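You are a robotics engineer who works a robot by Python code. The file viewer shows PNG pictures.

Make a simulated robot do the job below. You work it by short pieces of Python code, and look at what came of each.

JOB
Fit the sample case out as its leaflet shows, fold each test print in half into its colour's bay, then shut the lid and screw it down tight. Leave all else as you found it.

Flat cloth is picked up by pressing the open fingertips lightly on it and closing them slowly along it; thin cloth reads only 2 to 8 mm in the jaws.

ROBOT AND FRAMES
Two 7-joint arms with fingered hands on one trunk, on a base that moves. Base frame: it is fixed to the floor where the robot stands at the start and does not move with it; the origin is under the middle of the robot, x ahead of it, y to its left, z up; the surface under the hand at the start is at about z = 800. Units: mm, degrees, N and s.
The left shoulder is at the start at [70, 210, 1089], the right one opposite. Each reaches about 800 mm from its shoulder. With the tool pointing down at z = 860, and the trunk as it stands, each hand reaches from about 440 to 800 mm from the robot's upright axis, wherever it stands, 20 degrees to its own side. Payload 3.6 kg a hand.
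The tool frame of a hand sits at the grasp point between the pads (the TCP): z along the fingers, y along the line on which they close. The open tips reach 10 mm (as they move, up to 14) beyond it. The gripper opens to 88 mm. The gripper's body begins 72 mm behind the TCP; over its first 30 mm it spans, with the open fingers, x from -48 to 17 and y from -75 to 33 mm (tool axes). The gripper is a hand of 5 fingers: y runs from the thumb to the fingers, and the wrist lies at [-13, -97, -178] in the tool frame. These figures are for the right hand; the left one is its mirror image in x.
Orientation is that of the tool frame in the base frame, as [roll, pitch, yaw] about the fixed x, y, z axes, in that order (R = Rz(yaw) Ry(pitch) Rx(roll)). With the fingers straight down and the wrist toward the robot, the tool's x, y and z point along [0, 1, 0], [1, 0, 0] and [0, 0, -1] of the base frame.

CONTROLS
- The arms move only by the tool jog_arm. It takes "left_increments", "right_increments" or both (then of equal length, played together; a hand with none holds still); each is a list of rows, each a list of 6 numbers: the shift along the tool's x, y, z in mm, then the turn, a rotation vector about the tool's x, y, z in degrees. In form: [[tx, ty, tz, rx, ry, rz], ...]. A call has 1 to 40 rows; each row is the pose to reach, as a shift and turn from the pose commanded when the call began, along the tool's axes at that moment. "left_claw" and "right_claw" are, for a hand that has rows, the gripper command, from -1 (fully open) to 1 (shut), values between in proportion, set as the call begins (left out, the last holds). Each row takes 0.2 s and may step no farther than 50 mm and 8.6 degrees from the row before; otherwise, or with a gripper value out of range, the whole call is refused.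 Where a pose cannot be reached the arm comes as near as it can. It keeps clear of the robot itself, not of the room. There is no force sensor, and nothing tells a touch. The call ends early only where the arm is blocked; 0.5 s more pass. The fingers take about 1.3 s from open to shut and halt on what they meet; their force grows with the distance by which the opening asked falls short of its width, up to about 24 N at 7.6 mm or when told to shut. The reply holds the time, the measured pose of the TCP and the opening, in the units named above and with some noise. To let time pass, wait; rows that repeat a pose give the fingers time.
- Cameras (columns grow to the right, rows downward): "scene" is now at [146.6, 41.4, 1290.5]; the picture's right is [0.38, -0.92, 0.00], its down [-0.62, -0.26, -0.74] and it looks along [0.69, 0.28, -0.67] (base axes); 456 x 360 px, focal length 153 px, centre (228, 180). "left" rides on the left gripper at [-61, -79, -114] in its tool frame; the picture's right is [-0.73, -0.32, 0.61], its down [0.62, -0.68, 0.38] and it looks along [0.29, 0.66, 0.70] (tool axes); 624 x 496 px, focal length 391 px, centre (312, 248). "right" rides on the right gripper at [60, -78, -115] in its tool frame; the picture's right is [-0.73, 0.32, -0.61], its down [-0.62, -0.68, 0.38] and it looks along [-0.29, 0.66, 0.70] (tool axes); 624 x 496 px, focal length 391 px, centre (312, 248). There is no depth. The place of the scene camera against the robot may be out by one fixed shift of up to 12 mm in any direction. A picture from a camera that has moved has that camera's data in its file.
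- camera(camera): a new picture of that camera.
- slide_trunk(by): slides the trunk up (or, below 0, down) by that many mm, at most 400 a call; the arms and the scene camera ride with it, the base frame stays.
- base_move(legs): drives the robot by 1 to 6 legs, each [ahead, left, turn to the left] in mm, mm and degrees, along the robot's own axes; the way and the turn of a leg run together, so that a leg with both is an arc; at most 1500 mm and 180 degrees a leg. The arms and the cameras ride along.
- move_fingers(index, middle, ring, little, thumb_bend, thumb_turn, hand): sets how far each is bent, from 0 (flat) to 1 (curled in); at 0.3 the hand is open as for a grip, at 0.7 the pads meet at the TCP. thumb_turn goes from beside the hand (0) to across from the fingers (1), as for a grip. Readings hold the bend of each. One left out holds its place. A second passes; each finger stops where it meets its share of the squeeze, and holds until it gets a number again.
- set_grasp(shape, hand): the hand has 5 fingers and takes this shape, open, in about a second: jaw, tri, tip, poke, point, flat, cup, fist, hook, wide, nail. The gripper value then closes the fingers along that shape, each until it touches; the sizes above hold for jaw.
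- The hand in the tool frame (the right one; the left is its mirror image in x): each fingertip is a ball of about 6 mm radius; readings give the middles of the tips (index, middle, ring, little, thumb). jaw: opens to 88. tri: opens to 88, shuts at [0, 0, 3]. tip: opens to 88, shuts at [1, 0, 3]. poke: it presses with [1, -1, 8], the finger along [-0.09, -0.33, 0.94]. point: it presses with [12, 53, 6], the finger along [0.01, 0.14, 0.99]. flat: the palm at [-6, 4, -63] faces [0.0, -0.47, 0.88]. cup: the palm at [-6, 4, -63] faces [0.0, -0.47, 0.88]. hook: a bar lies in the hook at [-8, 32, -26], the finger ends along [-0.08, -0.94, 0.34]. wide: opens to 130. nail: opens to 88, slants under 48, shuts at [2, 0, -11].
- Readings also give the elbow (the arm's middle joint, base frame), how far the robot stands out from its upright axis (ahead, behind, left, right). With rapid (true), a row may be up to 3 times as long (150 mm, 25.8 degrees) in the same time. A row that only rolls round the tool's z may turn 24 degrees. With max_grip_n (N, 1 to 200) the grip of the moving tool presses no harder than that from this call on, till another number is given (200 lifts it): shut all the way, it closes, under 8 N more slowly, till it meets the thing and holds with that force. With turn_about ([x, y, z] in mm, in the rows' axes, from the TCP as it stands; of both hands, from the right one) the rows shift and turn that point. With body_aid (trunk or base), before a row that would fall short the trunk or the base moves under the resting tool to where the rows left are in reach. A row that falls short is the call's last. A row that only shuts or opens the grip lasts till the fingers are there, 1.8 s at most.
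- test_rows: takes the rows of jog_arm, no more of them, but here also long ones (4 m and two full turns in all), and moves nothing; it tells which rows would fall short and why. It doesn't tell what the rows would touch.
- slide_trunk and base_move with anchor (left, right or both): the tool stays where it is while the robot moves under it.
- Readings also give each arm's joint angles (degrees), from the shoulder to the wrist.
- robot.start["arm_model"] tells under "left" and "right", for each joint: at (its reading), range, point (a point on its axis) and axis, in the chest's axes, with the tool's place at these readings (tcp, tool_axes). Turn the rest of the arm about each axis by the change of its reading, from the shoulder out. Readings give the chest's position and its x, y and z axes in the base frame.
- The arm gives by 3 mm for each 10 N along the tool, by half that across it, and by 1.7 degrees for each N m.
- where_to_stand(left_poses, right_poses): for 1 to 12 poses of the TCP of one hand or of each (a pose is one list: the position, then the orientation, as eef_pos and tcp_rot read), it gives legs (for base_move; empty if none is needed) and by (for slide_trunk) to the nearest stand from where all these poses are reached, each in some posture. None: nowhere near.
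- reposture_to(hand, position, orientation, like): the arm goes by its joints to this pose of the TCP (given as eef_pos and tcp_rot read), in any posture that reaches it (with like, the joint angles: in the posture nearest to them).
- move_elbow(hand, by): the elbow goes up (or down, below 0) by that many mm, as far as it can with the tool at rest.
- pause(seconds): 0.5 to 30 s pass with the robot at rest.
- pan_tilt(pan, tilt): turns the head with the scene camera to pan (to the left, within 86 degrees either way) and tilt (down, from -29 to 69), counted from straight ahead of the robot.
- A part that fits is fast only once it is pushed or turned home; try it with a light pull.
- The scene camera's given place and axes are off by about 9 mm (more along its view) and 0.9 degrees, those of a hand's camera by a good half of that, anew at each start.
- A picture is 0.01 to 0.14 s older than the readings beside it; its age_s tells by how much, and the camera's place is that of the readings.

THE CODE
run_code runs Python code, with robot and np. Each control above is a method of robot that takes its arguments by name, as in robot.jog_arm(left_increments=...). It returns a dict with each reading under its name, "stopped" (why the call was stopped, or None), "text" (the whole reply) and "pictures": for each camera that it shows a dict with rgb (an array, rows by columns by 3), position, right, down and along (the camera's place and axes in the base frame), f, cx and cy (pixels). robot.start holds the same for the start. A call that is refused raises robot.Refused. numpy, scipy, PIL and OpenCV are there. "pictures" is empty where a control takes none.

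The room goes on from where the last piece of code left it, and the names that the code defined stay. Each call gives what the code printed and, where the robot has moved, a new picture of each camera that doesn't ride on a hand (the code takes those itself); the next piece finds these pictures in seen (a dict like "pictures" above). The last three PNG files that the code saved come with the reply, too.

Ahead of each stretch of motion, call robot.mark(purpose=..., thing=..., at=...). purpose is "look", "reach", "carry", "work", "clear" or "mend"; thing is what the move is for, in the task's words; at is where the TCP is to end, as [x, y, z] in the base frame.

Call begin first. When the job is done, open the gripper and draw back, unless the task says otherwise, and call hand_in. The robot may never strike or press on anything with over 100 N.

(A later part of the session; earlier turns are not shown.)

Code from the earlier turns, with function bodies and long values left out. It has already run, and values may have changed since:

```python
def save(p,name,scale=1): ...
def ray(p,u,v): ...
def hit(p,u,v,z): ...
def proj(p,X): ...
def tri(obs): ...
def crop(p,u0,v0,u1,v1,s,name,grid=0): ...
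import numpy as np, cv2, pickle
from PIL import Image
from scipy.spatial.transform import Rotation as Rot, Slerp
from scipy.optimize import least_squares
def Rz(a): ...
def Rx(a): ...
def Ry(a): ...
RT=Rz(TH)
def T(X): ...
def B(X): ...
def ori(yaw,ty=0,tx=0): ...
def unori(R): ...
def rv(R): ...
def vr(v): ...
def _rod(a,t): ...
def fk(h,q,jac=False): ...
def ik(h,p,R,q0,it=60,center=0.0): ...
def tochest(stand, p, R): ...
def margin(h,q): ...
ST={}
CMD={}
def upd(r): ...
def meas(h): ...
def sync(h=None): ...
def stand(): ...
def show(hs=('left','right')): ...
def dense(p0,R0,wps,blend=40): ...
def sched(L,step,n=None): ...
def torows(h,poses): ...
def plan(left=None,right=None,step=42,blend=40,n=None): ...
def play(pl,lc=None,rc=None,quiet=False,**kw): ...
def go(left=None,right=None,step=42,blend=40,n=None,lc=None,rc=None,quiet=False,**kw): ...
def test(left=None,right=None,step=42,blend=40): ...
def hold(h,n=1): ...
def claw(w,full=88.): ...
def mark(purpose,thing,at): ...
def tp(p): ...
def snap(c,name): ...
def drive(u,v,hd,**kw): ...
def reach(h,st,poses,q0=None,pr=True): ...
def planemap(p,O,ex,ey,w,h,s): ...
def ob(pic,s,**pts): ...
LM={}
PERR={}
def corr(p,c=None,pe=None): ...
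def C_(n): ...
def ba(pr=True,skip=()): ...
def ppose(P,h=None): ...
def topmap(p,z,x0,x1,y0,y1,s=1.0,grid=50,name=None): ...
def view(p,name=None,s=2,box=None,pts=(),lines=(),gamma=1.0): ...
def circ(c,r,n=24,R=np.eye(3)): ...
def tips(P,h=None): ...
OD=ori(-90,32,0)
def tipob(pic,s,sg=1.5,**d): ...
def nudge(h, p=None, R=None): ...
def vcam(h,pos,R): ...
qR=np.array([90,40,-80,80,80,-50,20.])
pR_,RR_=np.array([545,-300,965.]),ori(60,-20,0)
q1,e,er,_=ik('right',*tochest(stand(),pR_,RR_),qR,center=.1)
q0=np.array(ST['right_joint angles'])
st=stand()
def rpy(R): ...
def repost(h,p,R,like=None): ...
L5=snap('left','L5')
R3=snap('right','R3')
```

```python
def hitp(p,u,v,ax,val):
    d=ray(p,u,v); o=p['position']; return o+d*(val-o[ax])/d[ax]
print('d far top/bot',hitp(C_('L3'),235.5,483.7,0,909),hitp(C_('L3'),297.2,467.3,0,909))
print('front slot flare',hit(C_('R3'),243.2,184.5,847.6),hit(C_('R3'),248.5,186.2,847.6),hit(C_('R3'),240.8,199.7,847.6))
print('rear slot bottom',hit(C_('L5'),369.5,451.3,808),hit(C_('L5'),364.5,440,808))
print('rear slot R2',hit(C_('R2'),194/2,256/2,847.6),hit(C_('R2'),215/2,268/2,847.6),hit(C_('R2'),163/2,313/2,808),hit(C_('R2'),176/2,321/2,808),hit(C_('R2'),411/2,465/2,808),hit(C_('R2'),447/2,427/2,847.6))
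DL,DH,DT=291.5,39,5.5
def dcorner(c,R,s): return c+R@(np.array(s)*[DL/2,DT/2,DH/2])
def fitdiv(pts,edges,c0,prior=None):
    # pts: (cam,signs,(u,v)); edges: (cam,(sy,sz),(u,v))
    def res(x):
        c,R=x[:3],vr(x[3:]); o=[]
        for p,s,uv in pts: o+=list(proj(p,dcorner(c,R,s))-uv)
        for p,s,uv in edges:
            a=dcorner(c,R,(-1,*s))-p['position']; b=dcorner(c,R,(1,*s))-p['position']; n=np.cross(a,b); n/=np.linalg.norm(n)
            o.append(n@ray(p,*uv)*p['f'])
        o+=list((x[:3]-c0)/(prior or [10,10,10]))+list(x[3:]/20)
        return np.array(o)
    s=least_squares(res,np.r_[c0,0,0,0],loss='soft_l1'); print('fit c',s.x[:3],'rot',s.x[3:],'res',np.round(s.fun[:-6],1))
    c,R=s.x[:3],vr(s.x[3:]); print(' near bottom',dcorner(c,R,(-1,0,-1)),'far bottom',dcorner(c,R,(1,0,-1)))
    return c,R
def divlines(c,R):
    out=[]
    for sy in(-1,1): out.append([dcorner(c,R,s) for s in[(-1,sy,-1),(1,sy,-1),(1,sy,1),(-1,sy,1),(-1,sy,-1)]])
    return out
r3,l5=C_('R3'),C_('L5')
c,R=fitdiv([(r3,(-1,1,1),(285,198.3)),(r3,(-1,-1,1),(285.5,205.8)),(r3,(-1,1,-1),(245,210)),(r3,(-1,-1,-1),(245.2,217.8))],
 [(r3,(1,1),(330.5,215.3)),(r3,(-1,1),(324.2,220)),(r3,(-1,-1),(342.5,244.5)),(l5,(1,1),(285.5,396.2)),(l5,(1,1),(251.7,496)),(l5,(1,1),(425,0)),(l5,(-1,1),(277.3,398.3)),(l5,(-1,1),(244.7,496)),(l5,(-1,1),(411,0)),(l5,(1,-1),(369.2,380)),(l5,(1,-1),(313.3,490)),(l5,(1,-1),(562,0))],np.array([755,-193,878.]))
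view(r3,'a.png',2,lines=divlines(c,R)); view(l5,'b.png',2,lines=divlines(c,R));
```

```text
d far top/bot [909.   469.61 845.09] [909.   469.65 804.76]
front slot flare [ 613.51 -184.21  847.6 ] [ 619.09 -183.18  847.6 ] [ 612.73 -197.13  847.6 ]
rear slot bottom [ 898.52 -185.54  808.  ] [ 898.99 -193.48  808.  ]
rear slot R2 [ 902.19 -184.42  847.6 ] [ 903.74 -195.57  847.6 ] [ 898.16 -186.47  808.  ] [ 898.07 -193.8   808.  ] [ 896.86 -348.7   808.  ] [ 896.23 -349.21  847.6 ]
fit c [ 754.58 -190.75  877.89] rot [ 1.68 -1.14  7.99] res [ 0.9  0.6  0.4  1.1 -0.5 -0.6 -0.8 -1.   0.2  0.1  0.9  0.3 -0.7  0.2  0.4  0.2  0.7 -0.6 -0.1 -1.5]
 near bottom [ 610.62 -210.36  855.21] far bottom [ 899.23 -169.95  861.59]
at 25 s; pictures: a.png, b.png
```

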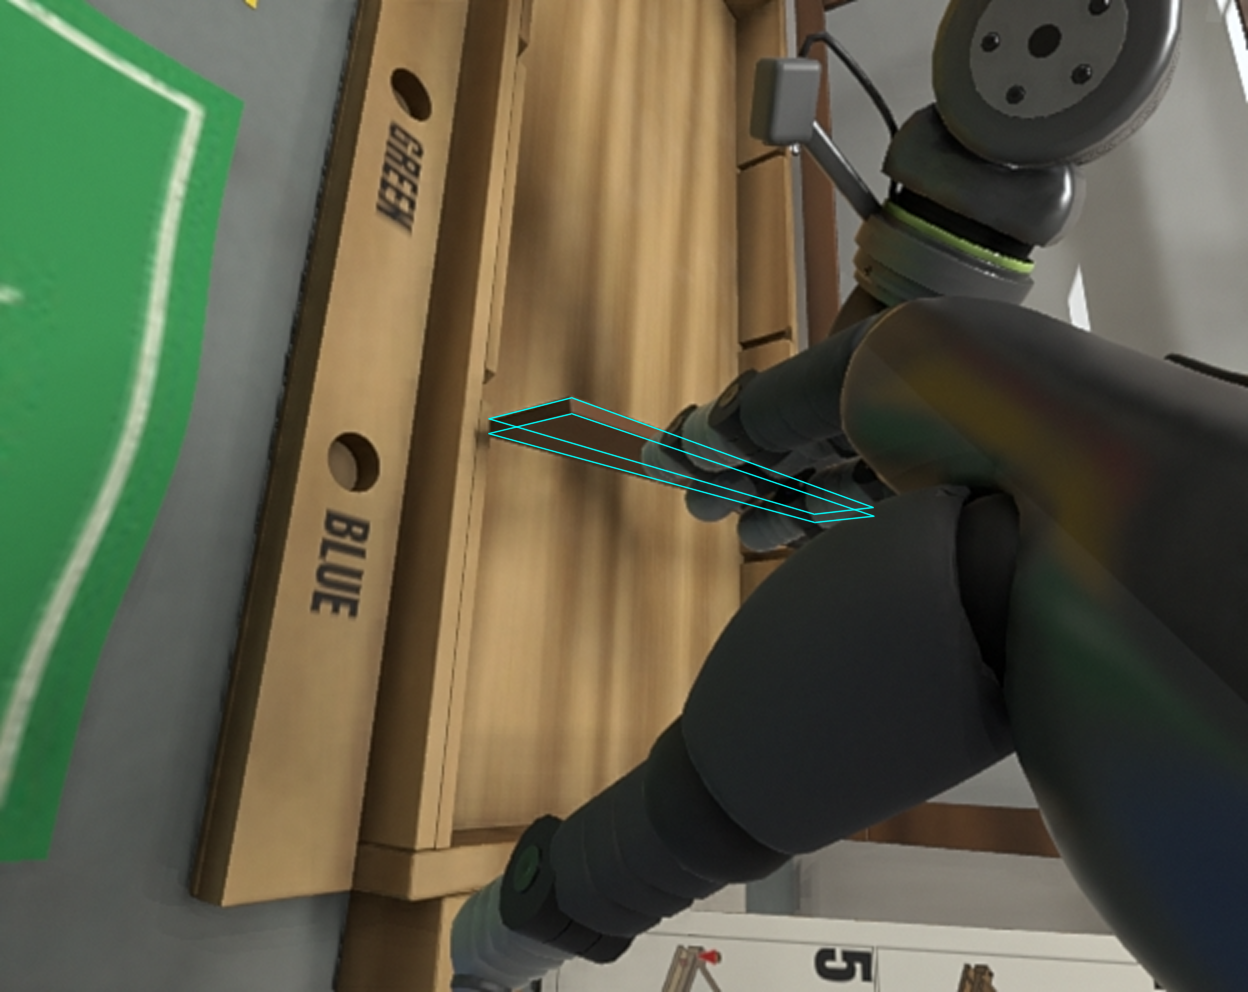

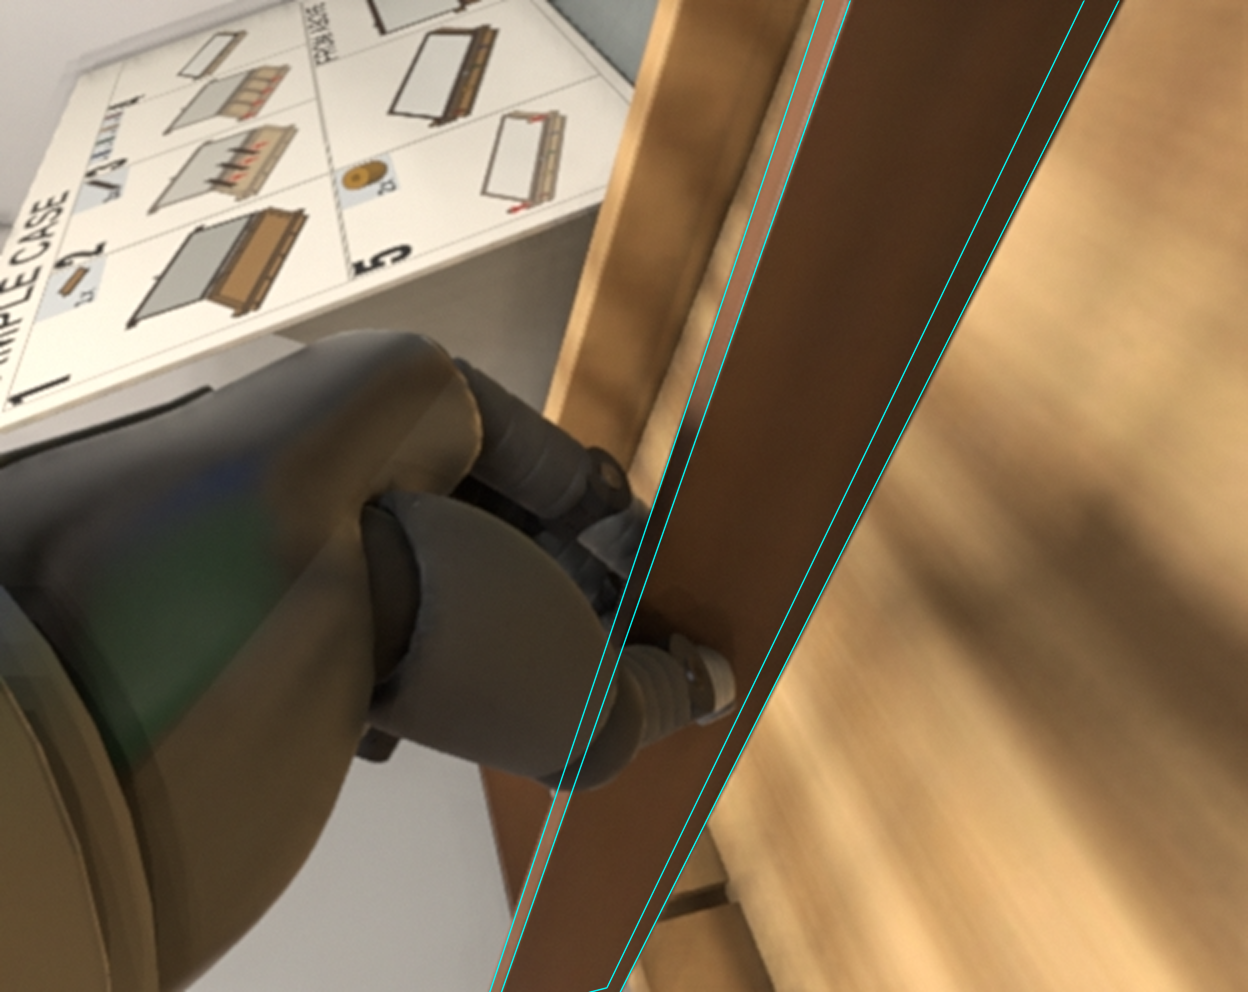

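```python
DL,DH,DT=290,40,6
def alignobj(h,c,R,ct,Rt=np.eye(3)):
    # move the hand so that an object now at (c,R) comes to (ct,Rt)
    pm,Rm=meas(h); dR=Rt@R.T
    return nudge(h,np.asarray(ct)+dR@(pm-c),dR@Rm)
w=alignobj('left',c,R,[758.3,-190.3,873])
go(left=[w],n=3)
print(ST['left_fingertips'])
L6=snap('left','L6'); R4=snap('right','R4'); PERR['R4']=PERR['R3']
c0=np.array([758.3,-190.3,873])
view(C_('R4'),'a.png',6,box=(200,150,360,290),gamma=.7,lines=divlines(c0,np.eye(3))); view(C_('L6'),'b.png',2,lines=divlines(c0,np.eye(3)));
```

```text
left [ 756.9 -192.4  879.9] [-97.   30.6  -1.9] w 0.0 dcmd [ 0.4 -0.2 -1.3] [ 0.2  0.3 -0. ] q [84, 11, -83, 27, 98, -41, -66] elb [ 478.  124. 1061.]
t 26.2 stand [  39.3  134.9  -34.2 1089. ] stopped None
[[-8.1, 5.5, 3.7], [8.4, 4.4, 1.6], [21.4, -4.0, -55.2], [31.6, -5.0, -59.5], [-1.6, -8.0, 2.1]]
at 26 s; pictures: scene, a.png, b.png
```

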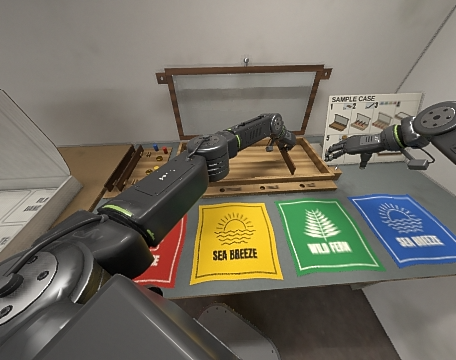

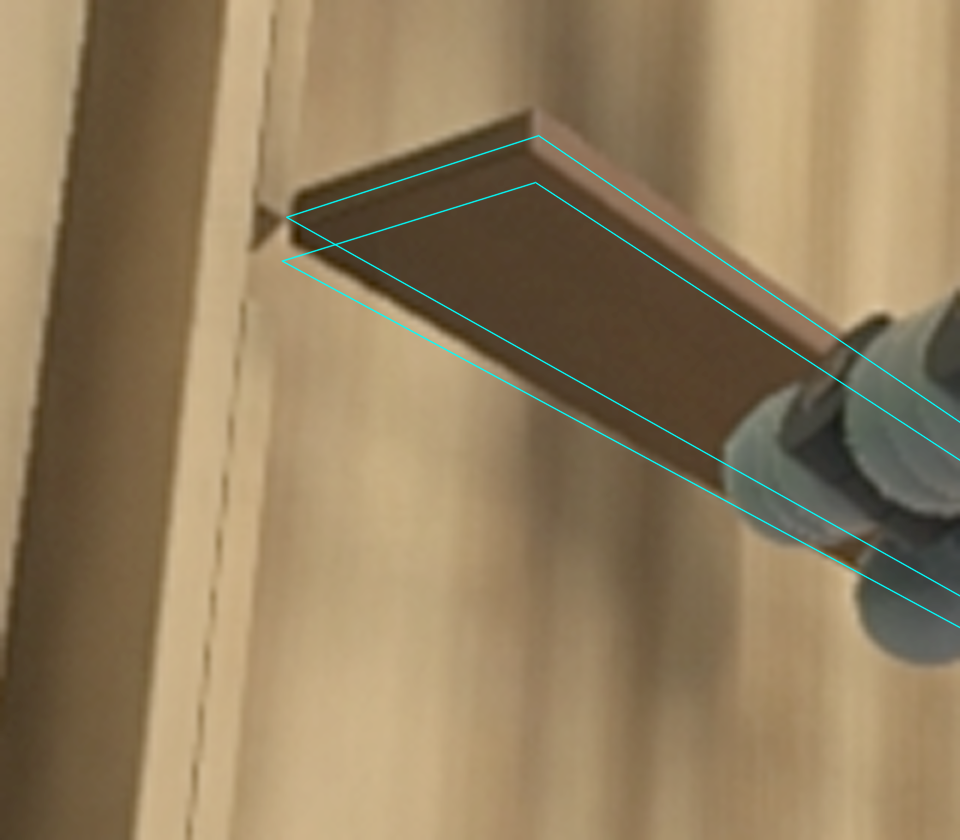

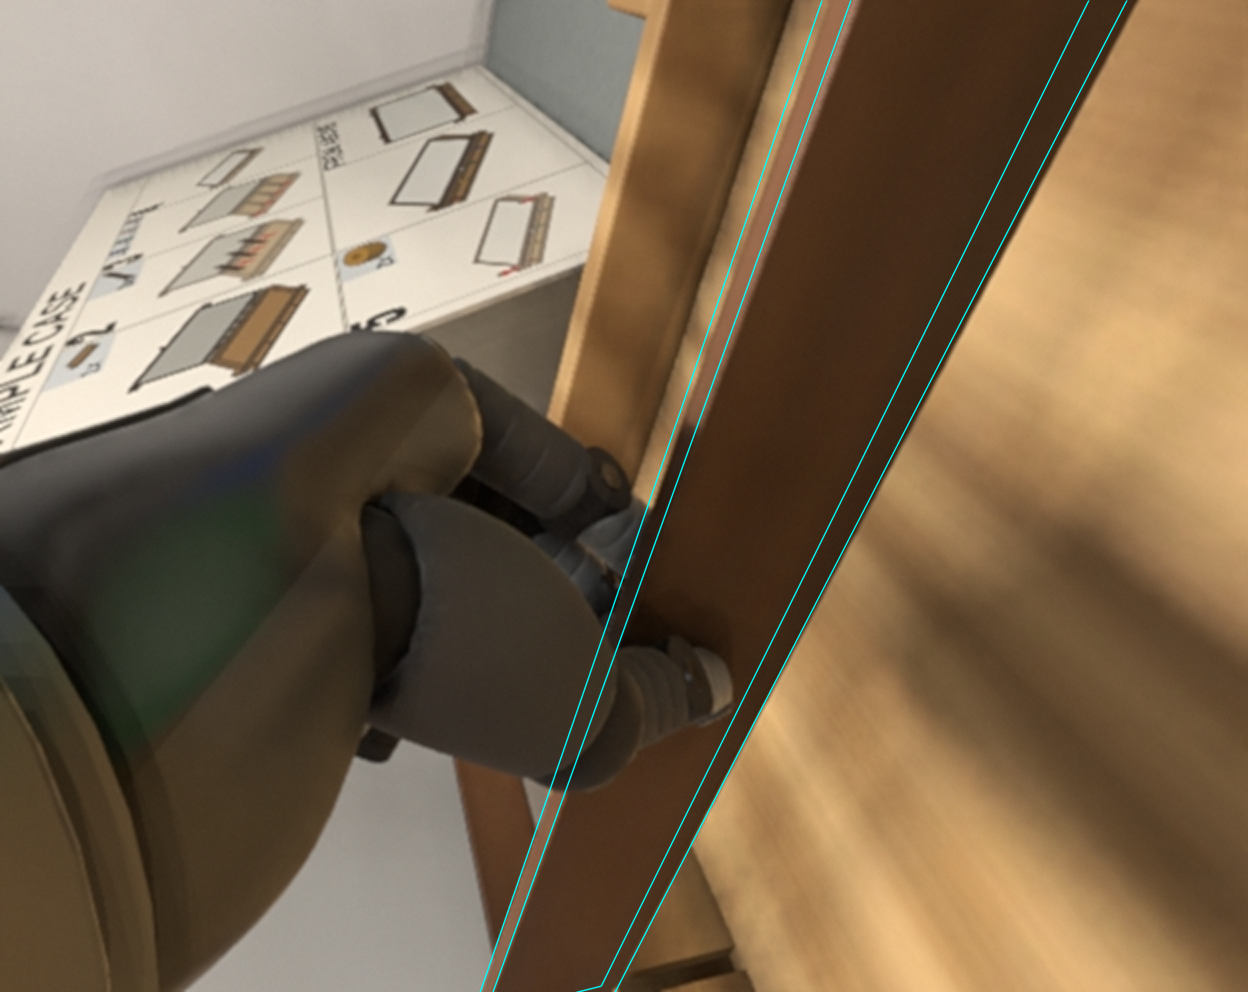

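```python
from scipy.ndimage import map_coordinates, gaussian_filter
HM={}
m=np.zeros((496,624),np.uint8)
cv2.fillPoly(m,[np.array([(0,225),(105,188),(185,160),(235,172),(318,222),(330,260),(335,310),(375,320),(375,365),(300,405),(265,400),(230,400),(80,496),(0,496)])],1); HM['left']=m
m=np.zeros((496,624),np.uint8)
cv2.fillPoly(m,[np.array([(624,170),(455,142),(365,180),(315,222),(340,265),(365,285),(335,360),(265,402),(220,465),(220,496),(624,496)])],1); HM['right']=m
def edgefind(p,segs,rad=5,stepmm=5,thr=3.0):
    g=gaussian_filter(p['rgb'].astype(float),(0.7,0.7,0)); H,W=g.shape[:2]; out=[]
    for k,(a,b) in enumerate(segs):
        n=max(3,int(np.linalg.norm(b-a)/stepmm)); 
        for t in (np.arange(n)+.5)/n:
            X=a+(b-a)*t
            if (X-p['position'])@p['along']<20: continue
            uv=proj(p,X); d=proj(p,X+(b-a)*1e-3)-uv; d/=np.linalg.norm(d); nn=np.array([-d[1],d[0]])
            if not(3<uv[0]<W-3 and 3<uv[1]<H-3): continue
            if p['cam'] in HM and HM[p['cam']][int(uv[1]),int(uv[0])]: continue
            s=np.arange(-rad,rad+.01,.25); pr=0
            for o in(-1,0,1):
                q=uv+s[:,None]*nn+o*d-.5
                pr=pr+np.stack([map_coordinates(g[...,c],[q[:,1],q[:,0]],order=1,mode='nearest') for c in range(3)],-1)/3
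            gr=np.linalg.norm(pr[4:]-pr[:-4],axis=1); ss=s[2:-2]
            i=np.argmax(gr*np.exp(-.5*(ss/(rad*.9))**2))
            if gr[i]<thr or i in(0,len(gr)-1): continue
            w=np.clip(gr[max(0,i-3):i+4]-gr[i]*.6,0,None); s0=(w*ss[max(0,i-3):i+4]).sum()/w.sum()
            out.append((k,uv+nn*s0))
    return out
def boxedges(p,c,R):
    o=R.T@(p['position']-c); hs=np.array([DL,DT,DH])/2; vis=[(ax,sg) for ax in range(3) for sg in(-1,1) if o[ax]*sg>hs[ax]]
    E=[]
    for ax in range(3):
        o1,o2=[k for k in range(3) if k!=ax]
        for s1 in(-1,1):
            for s2 in(-1,1):
                if (o1,s1) in vis or (o2,s2) in vis:
                    a=np.zeros(3);a[o1]=s1;a[o2]=s2;b=a.copy();a[ax]=-1;b[ax]=1;E.append((a,b))
    return E
def autodiv(cams,c,R,rads=(5,3,2),zmin=None):
    x=np.r_[c,rv(R)]
    for rad in rads:
        c,R=x[:3],vr(x[3:]); data=[]
        for p in cams:
            E=boxedges(p,c,R)
            for k,uv in edgefind(p,[(dcorner(c,R,a),dcorner(c,R,b)) for a,b in E],rad,stepmm=3):
                if p['cam']=='left' and E[k][0][0]==E[k][1][0]==-1: continue
                data.append((p['position'],E[k][0],E[k][1],ray(p,*uv),p['f']*(2 if E[k][0][0]==E[k][1][0] else 1)))
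        O,A,Bb,Dd,F=[np.array(z) for z in zip(*data)]; hs=np.array([DL,DT,DH])/2; x0=x.copy()
        def res(x):
            R=vr(x[3:]); n=np.cross(x[:3]+(A*hs)@R.T-O,x[:3]+(Bb*hs)@R.T-O); n/=np.linalg.norm(n,axis=1)[:,None]
            return np.r_[(n*Dd).sum(1)*F,(x-x0)/5]
        s=least_squares(res,x,loss='cauchy',f_scale=.7); x=s.x
    c,R=x[:3],vr(x[3:]); print('auto c',c,'rot',x[3:],'n',len(F),'med',np.median(abs(s.fun[:-6])),' near',dcorner(c,R,(-1,0,-1)),'far',dcorner(c,R,(1,0,-1)))
    return c,R
def cp(x,y,b=(200,150),s=6): return (b[0]+x/s,b[1]+y/s)
r3,l5=C_('R4'),C_('L6')
c,R=fitdiv([(r3,(-1,1,1),cp(531,108)),(r3,(-1,-1,1),cp(529,153)),(r3,(-1,1,-1),cp(296,193)),(r3,(-1,-1,-1),cp(292,241))],
 [(r3,(1,1),cp(838,325)),(r3,(-1,1),cp(825,360)),(r3,(-1,-1),cp(727,488)),(l5,(1,1),(428,0)),(l5,(1,1),(249,496)),(l5,(-1,1),(413,0)),(l5,(-1,1),(242,496)),(l5,(1,-1),(567.5,0)),(l5,(1,-1),(310.5,496))],c0)
c,R=autodiv([r3,l5],c,R,rads=(3,2))
def slotlines(v,z=847.6):
    return [([np.array([u+du,v+6.3,z]),np.array([u,v+6.3,z]),np.array([u,v-6.3,z]),np.array([u+du,v-6.3,z])],(255,0,255)) for u,du in((613.1,6),(903.5,-6))]
view(r3,'a.png',6,box=(200,150,360,290),gamma=.7,lines=divlines(c,R)+slotlines(-190.3)); view(l5,'b.png',2,lines=divlines(c,R)+slotlines(-190.3));
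```

```text
fit c [ 756.54 -188.6   873.21] rot [-0.23  0.3  -0.18] res [ 1.1  0.4  0.9  0.7 -2.1  0.3 -2.2 -0.5  0.4  0.8 -0.1 -0.  -0.1  0.   0.2  0.2 -0.3]
 near bottom [ 611.44 -188.23  853.97] far bottom [ 901.43 -189.12  852.46]
auto c [ 756.98 -189.84  872.74] rot [-0.75  0.33 -0.86] n 285 med 0.11892755299212159  near [ 611.88 -187.93  853.56] far [ 901.85 -192.27  851.91]
at 26 s; pictures: a.png, b.png
```

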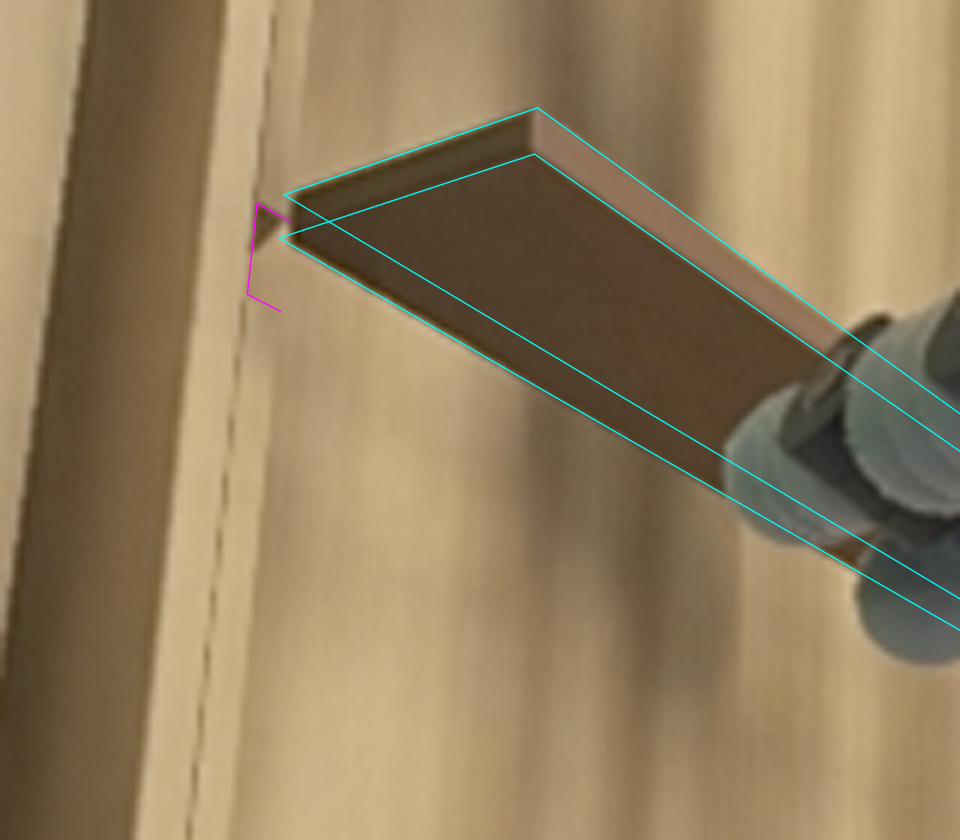

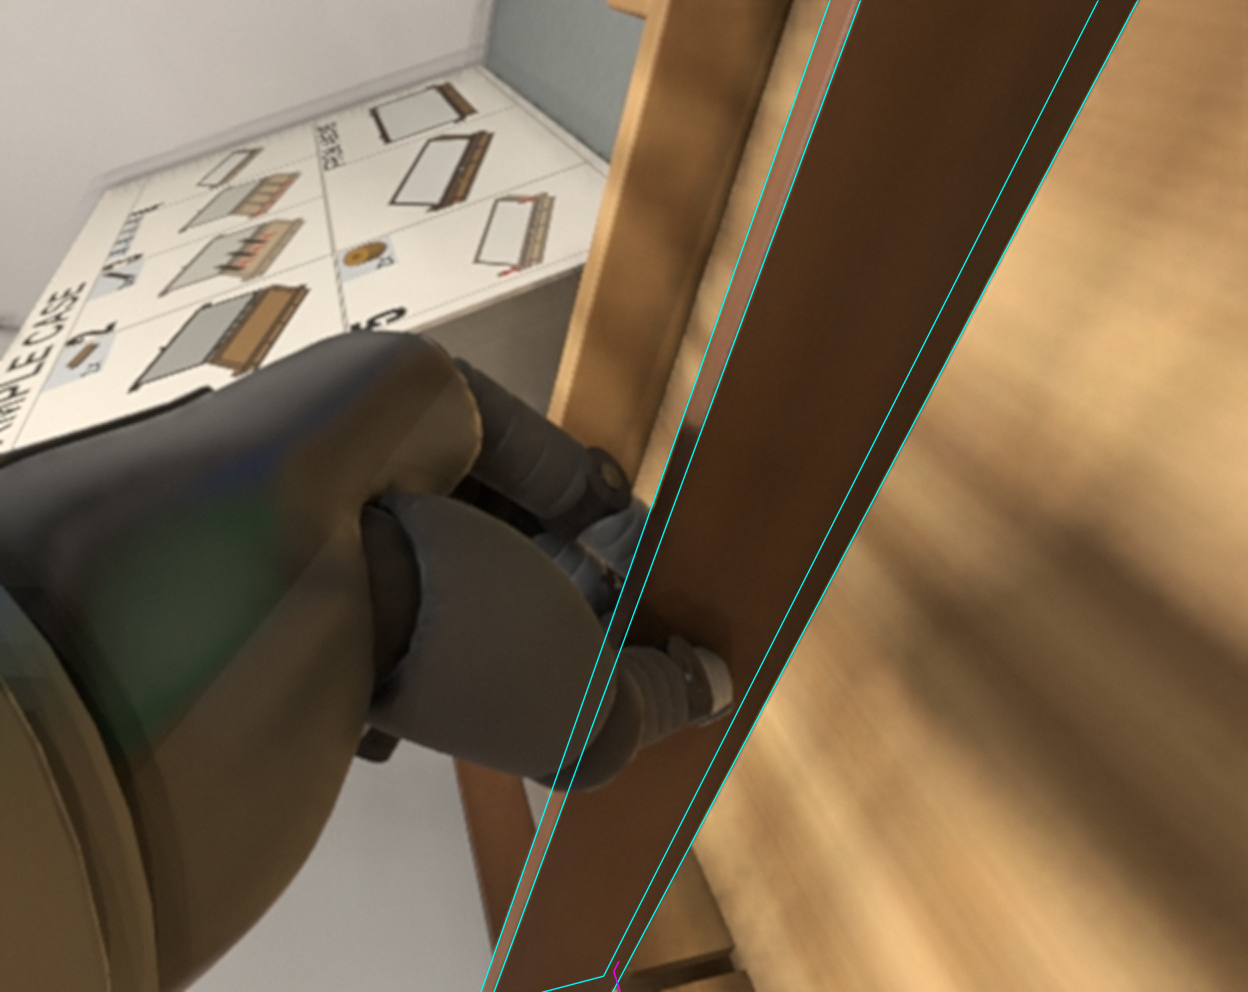

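```python
for DH in (36,37,38,39):
  for DT in (6,):
    print(DH,DT)
    c,R=fitdiv([(r3,(-1,1,1),cp(532,108)),(r3,(-1,-1,1),cp(529,153)),(r3,(-1,1,-1),cp(295,193)),(r3,(-1,-1,-1),cp(291,241))],
 [(r3,(1,1),cp(838,325)),(r3,(-1,1),cp(825,360)),(r3,(-1,-1),cp(727,488)),(l5,(1,1),(429,0)),(l5,(1,1),(248,496)),(l5,(-1,1),(413,0)),(l5,(-1,1),(241.5,496)),(l5,(1,-1),(568.5,0)),(l5,(1,-1),(307.5,496))],c0)
    c,R=autodiv([r3,l5],c,R,rads=(3,2))
view(C_('L4'),'a.png',6,box=(220,400,380,496),gamma=.7);view(C_('L2'),'b.png',6,box=(290,400,450,496),gamma=.7);
view(l5,'c.png',6,box=(220,400,400,496),gamma=.7);
```

```text
36 6
fit c [ 755.83 -188.43  875.16] rot [0.1  0.04 0.05] res [-0.7  0.8 -0.7  1.1  0.7 -0.8  0.6 -1.5 -0.1  0.2  2.2  0.1  0.5  1.   0.4 -7.7 -1.8]
 near bottom [ 610.81 -188.52  857.27] far bottom [ 900.81 -188.27  857.06]
auto c [ 755.51 -185.41  877.35] rot [ 0.33 -1.08  1.33] n 180 med 0.2098396873922897  near [ 610.91 -188.65  856.62] far [ 900.78 -181.95  862.08]
37 6
fit c [ 756.25 -188.52  874.59] rot [ 0.36  0.1  -0.1 ] res [-0.1  0.8 -0.2  1.1  0.2 -0.7  0.1 -1.4 -0.1  0.2  1.6  0.1  0.3  1.1  0.3 -5.2 -1. ]
 near bottom [ 611.21 -188.16  856.34] far bottom [ 901.21 -188.64  855.84]
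auto c [ 756.95 -187.19  875.37] rot [ 1.92 -0.23 -0.01] n 215 med 0.2867496052357207  near [ 612.03 -186.53  856.31] far [ 902.03 -186.61  857.46]
38 6
fit c [ 756.63 -188.76  873.98] rot [ 0.45  0.18 -0.3 ] res [ 0.4  0.7  0.3  1.  -0.3 -0.6 -0.4 -1.3 -0.1  0.3  1.   0.1  0.   1.1  0.1 -2.9 -0.4]
 near bottom [ 611.57 -187.87  855.44] far bottom [ 901.57 -189.36  854.51]
auto c [ 757.19 -188.37  874.17] rot [ 1.71  0.1  -0.58] n 249 med 0.2070150868876838  near [ 612.17 -186.35  855.44] far [ 902.15 -189.25  854.91]
39 6
fit c [ 756.92 -189.04  873.43] rot [ 0.26  0.27 -0.48] res [ 0.9  0.5  0.8  0.8 -0.8 -0.3 -1.  -1.1  0.   0.4  0.2  0.1 -0.2  1.  -0.1 -1.   0. ]
 near bottom [ 611.84 -187.74  854.62] far bottom [ 901.82 -190.16  853.24]
auto c [ 757.36 -189.11  873.45] rot [ 0.36  0.18 -0.68] n 280 med 0.20714270930047463  near [ 612.31 -187.26  854.41] far [ 902.29 -190.72  853.49]
at 26 s; pictures: a.png, b.png, c.png
```

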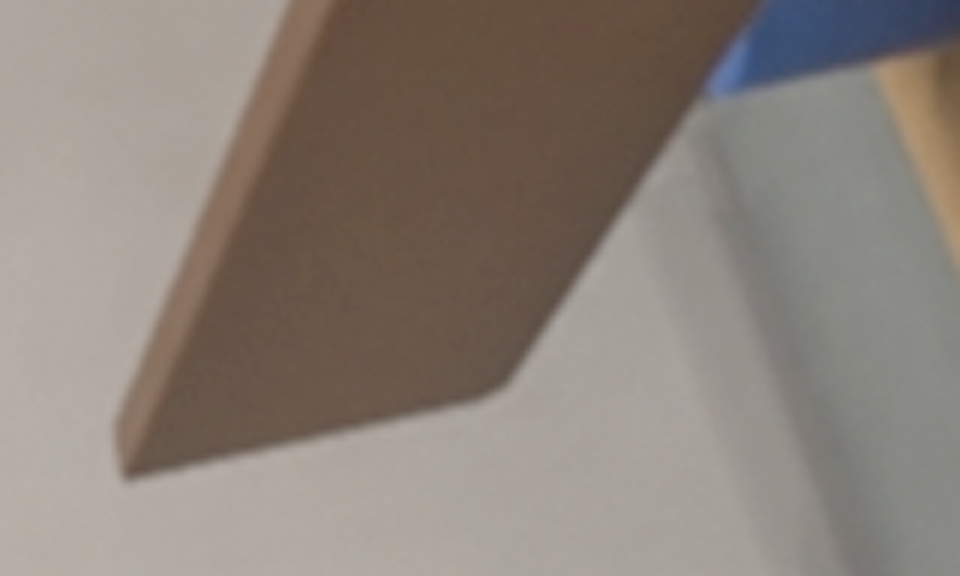

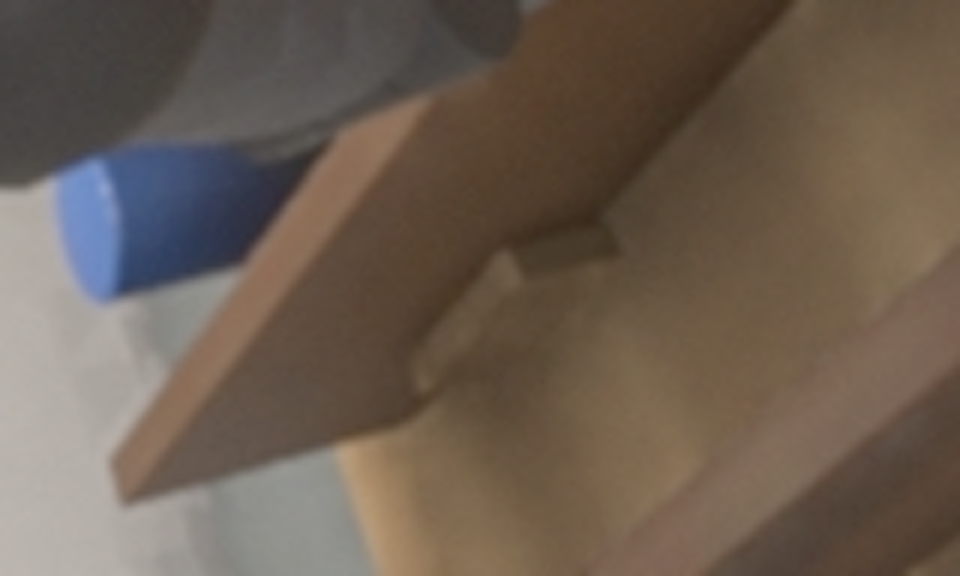

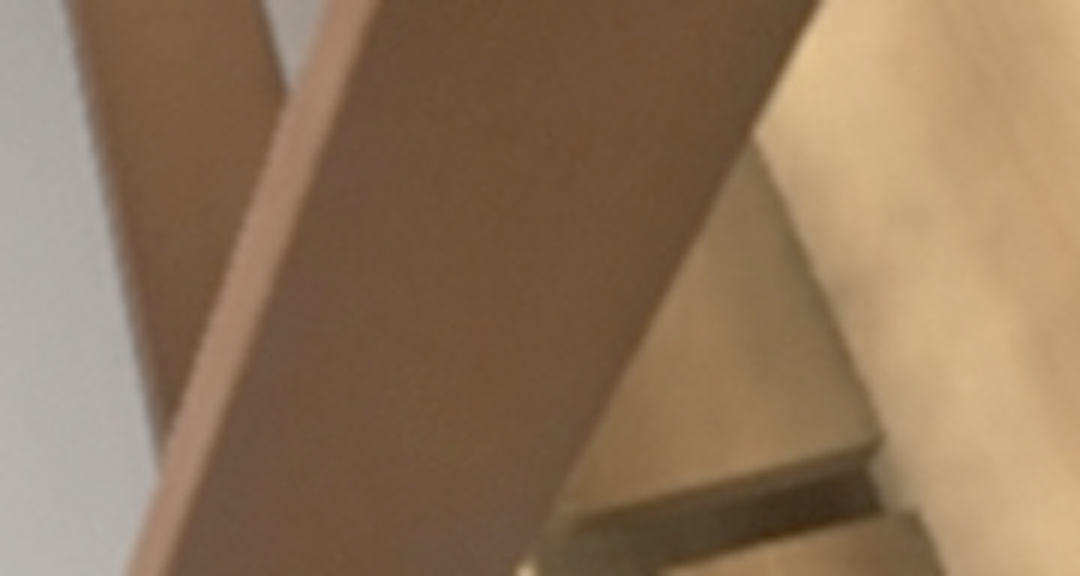

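```python
DH=40
c=np.array([757.0,-189.6,872.8]); R=vr([-0.4,0.3,-0.75])
w=alignobj('left',c,R,[758.2,-190.2,871])
go(left=[w,(w[0]+[0,0,-16],w[1])],n=5,blend=1)
L7=snap('left','L7'); R5=snap('right','R5'); PERR['R5']=PERR['R3']
c0=np.array([758.2,-190.2,855])
c,R=autodiv([C_('R5'),C_('L7')],c0,np.eye(3))
view(C_('R5'),'a.png',6,box=(200,150,360,290),gamma=.7,lines=divlines(c0,np.eye(3))); view(C_('L7'),'b.png',2,lines=divlines(c0,np.eye(3)));
```

```text
left [ 758.2 -193.5  864.2] [-96.5  31.2  -1.3] w 0.1 dcmd [ 0.5 -0.6  0.8] [ 0.2 -0.   0.1] q [82, 9, -82, 23, 98, -40, -68] elb [ 473.  116. 1052.]
t 27.5 stand [  39.4  135.1  -34.2 1089. ] stopped None
auto c [ 758.27 -190.81  855.64] rot [0.2  0.14 0.38] n 218 med 0.22736907279565644  near [ 613.23 -191.7   835.99] far [ 903.22 -189.78  835.29]
at 27 s; pictures: scene, a.png, b.png
```

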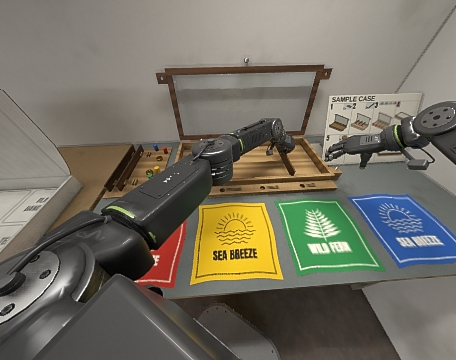

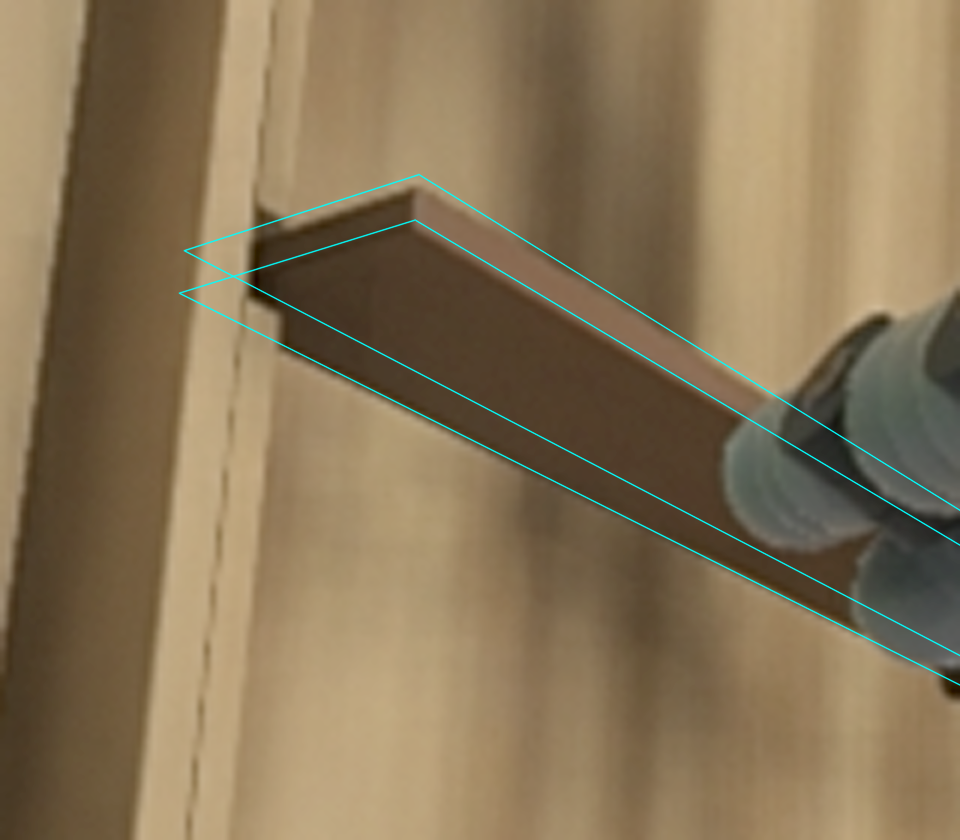

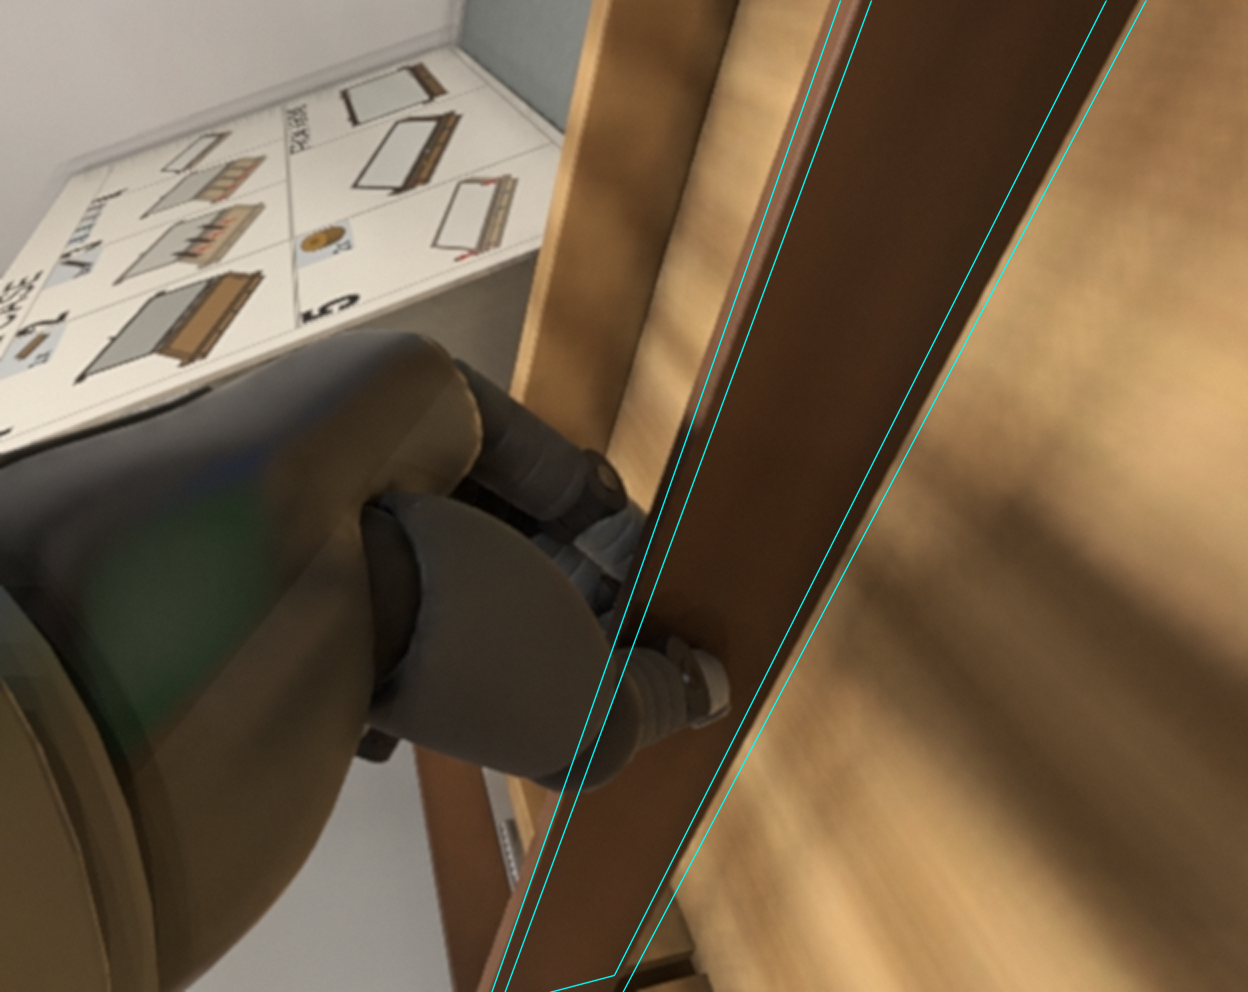

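```python
mark("work","first divider",(758,-193,832))
p,R=CMD['left']
go(left=[(p+[0,0.5,-34],R)],n=6)
print(ST['left_fingertips'])
L8=snap('left','L8'); R6=snap('right','R6'); PERR['R6']=PERR['R3']
c0=np.array([758.2,-190.6,828])
c,R=autodiv([C_('R6'),C_('L8')],c0,np.eye(3))
view(C_('R6'),'a.png',6,box=(200,150,360,290),gamma=.7); view(C_('L8'),'b.png',2,lines=divlines(c0,np.eye(3)));
```

```text
left [ 758.3 -192.2  833.7] [-96.3  31.4  -1.4] w 0.0 dcmd [0.5 0.2 4.3] [ 0.1 -0.2  0.2] q [78, 3, -66, 13, 88, -40, -77] elb [ 459.   95. 1035.]
t 29.7 stand [  38.   135.6  -34.2 1088.9] stopped None
[[-5.7, 5.2, 3.3], [7.9, 4.5, 3.5], [21.4, -4.0, -55.2], [31.6, -5.0, -59.5], [0.8, -7.5, 2.1]]
auto c [ 760.08 -189.88  826.4 ] rot [ 0.9  -0.22  0.18] n 319 med 0.15640226850686412  near [ 615.16 -190.03  805.84] far [ 905.15 -189.12  806.97]
at 30 s; pictures: scene, a.png, b.png
```

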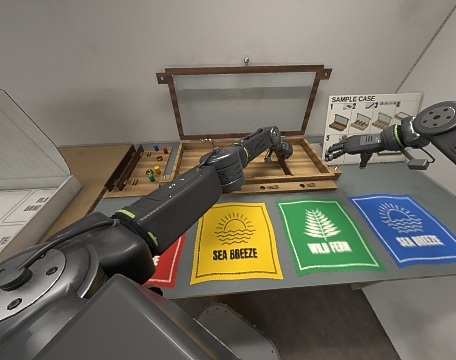

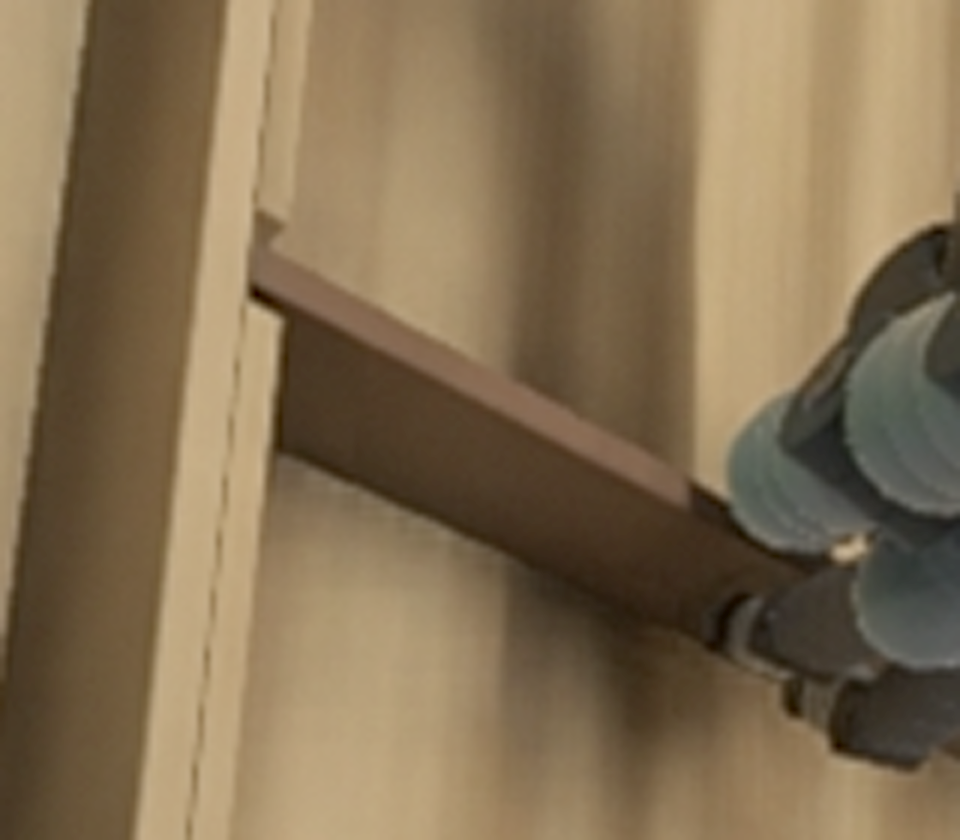

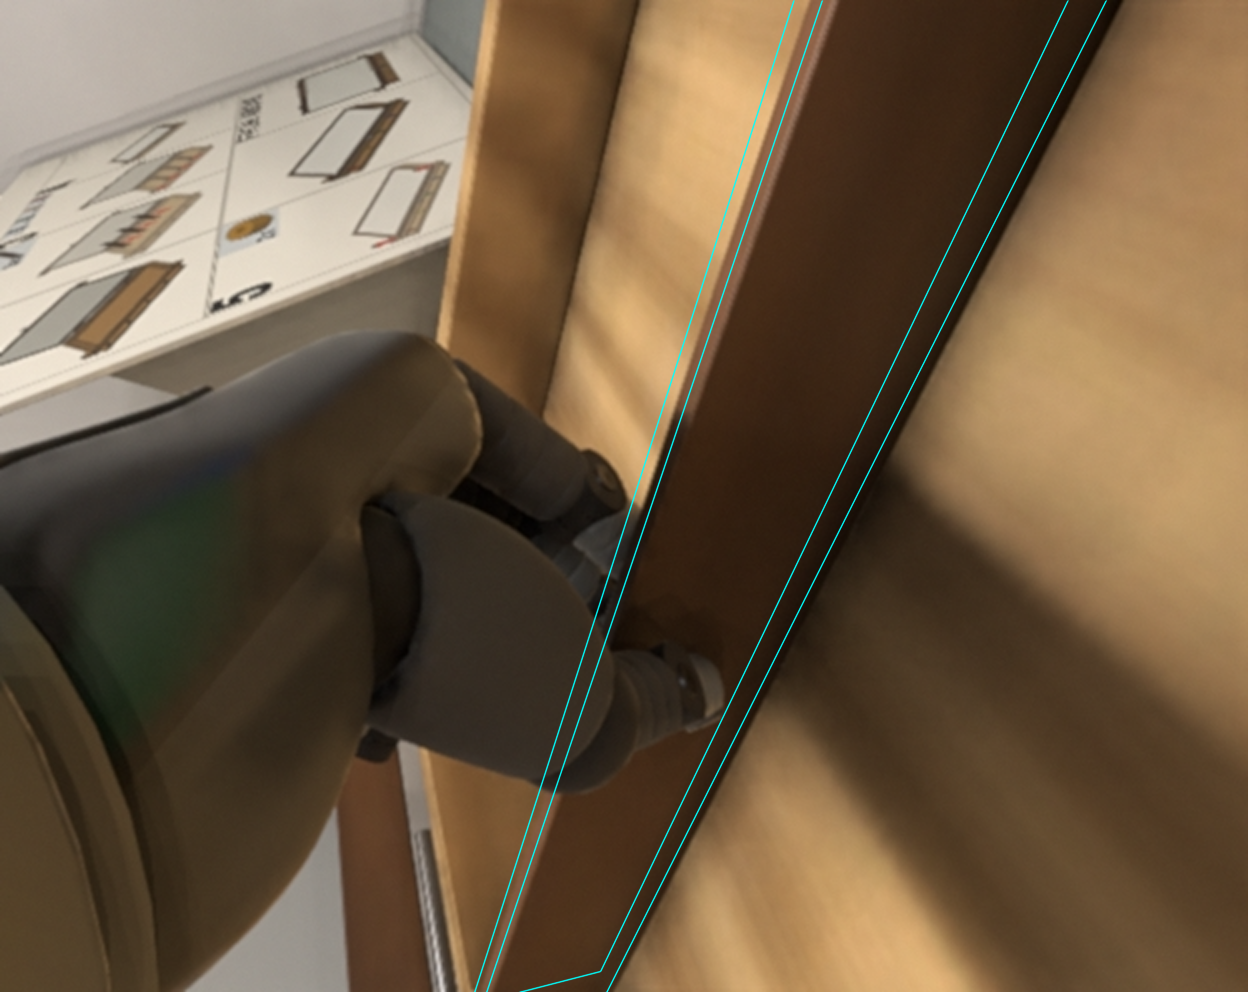

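```python
p,R=CMD['left']
go(left=[(p+[0,0,8],R)],n=2)
print(ST['left_fingertips'])
L9=snap('left','L9'); R7=snap('right','R7'); PERR['R7']=PERR['R3']
c,R=autodiv([C_('R7'),C_('L9')],np.array([759,-190,828]),np.eye(3))
view(C_('R7'),'a.png',6,box=(200,150,360,290),gamma=.7);
```

```text
left [ 759.7 -193.   838. ] [-96.5  31.   -1.4] w 0.0 dcmd [ 2.  -0.7  0.6] [0.1 0.2 0. ] q [78, 4, -66, 14, 88, -40, -76] elb [ 458.   97. 1038.]
t 30.8 stand [  39.2  134.8  -34.2 1088.6] stopped None
[[-5.7, 5.2, 3.3], [7.9, 4.5, 3.5], [21.4, -4.0, -55.2], [31.6, -5.0, -59.5], [0.8, -7.5, 2.1]]
auto c [ 759.72 -188.27  828.65] rot [ 0.27 -1.1   0.79] n 246 med 0.2884499879537703  near [ 615.15 -190.18  805.87] far [ 905.06 -186.17  811.44]
at 31 s; pictures: scene, a.png
```

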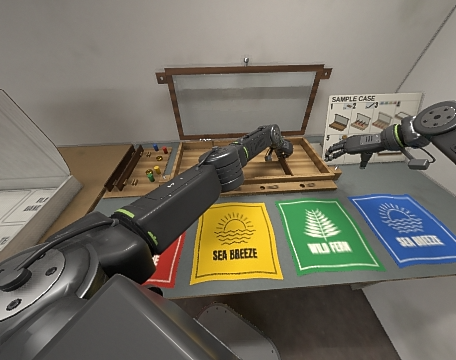

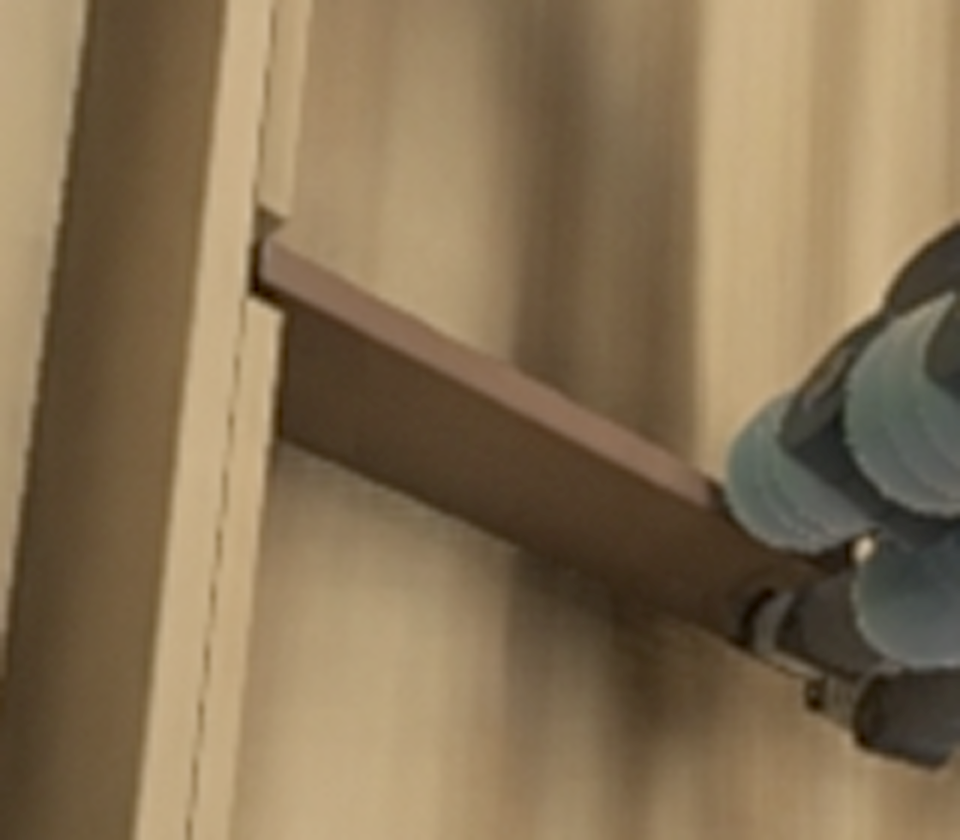

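```python
p,R=CMD['left']
go(left=[(p+[0,0,-14],R)],n=4)
print(ST['left_fingertips'])
L10=snap('left','L10'); R8=snap('right','R8'); PERR['R8']=PERR['R3']
c,R_=autodiv([C_('R8'),C_('L10')],np.array([759,-190,826]),np.eye(3))
a=view(C_('R8'),None,6,box=(200,150,360,290),gamma=.7)
zc=meas('left')[0][2]
go(left=[(np.r_[p[:2],zc+6],R)],n=3)
L11=snap('left','L11'); R9=snap('right','R9'); PERR['R9']=PERR['R3']
c,R_=autodiv([C_('R9'),C_('L11')],np.array([759,-190,829]),np.eye(3))
b=view(C_('R9'),None,6,box=(200,150,360,290),gamma=.7)
Image.fromarray(np.hstack([a,b])).save('a.png')
```

```text
left [ 756.  -192.2  829.9] [-96.   31.4  -1.8] w 0.0 dcmd [-1.8  0.1  6.5] [-0.2 -0.2  0.3] q [74, -3, 1, 12, 26, -45, -83] elb [ 456.   93. 1032.]
t 33.2 stand [  37.1  136.9  -34.2 1088. ] stopped None
[[-7.2, 3.8, 3.4], [6.9, 4.5, 2.7], [21.4, -4.0, -55.2], [31.6, -5.0, -59.5], [2.9, -7.8, 2.4]]
auto c [ 758.46 -189.49  827.9 ] rot [ 0.76 -0.18  0.14] n 314 med 0.19037212577573132  near [ 613.52 -189.57  807.45] far [ 903.52 -188.88  808.36]
left [ 758.9 -193.2  835.2] [-96.4  31.1  -1.3] w 0.3 dcmd [ 1.1 -0.9 -0.7] [0.2 0.1 0.2] q [75, -3, 1, 12, 26, -46, -83] elb [ 459.   90. 1038.]
t 34.2 stand [  39.5  135.7  -34.2 1088.4] stopped None
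auto c [ 757.65 -189.29  829.45] rot [1.52 0.67 0.15] n 303 med 0.18070504399335044  near [ 612.43 -189.15  811.15] far [ 902.41 -188.37  807.76]
at 34 s; pictures: scene, a.png
```

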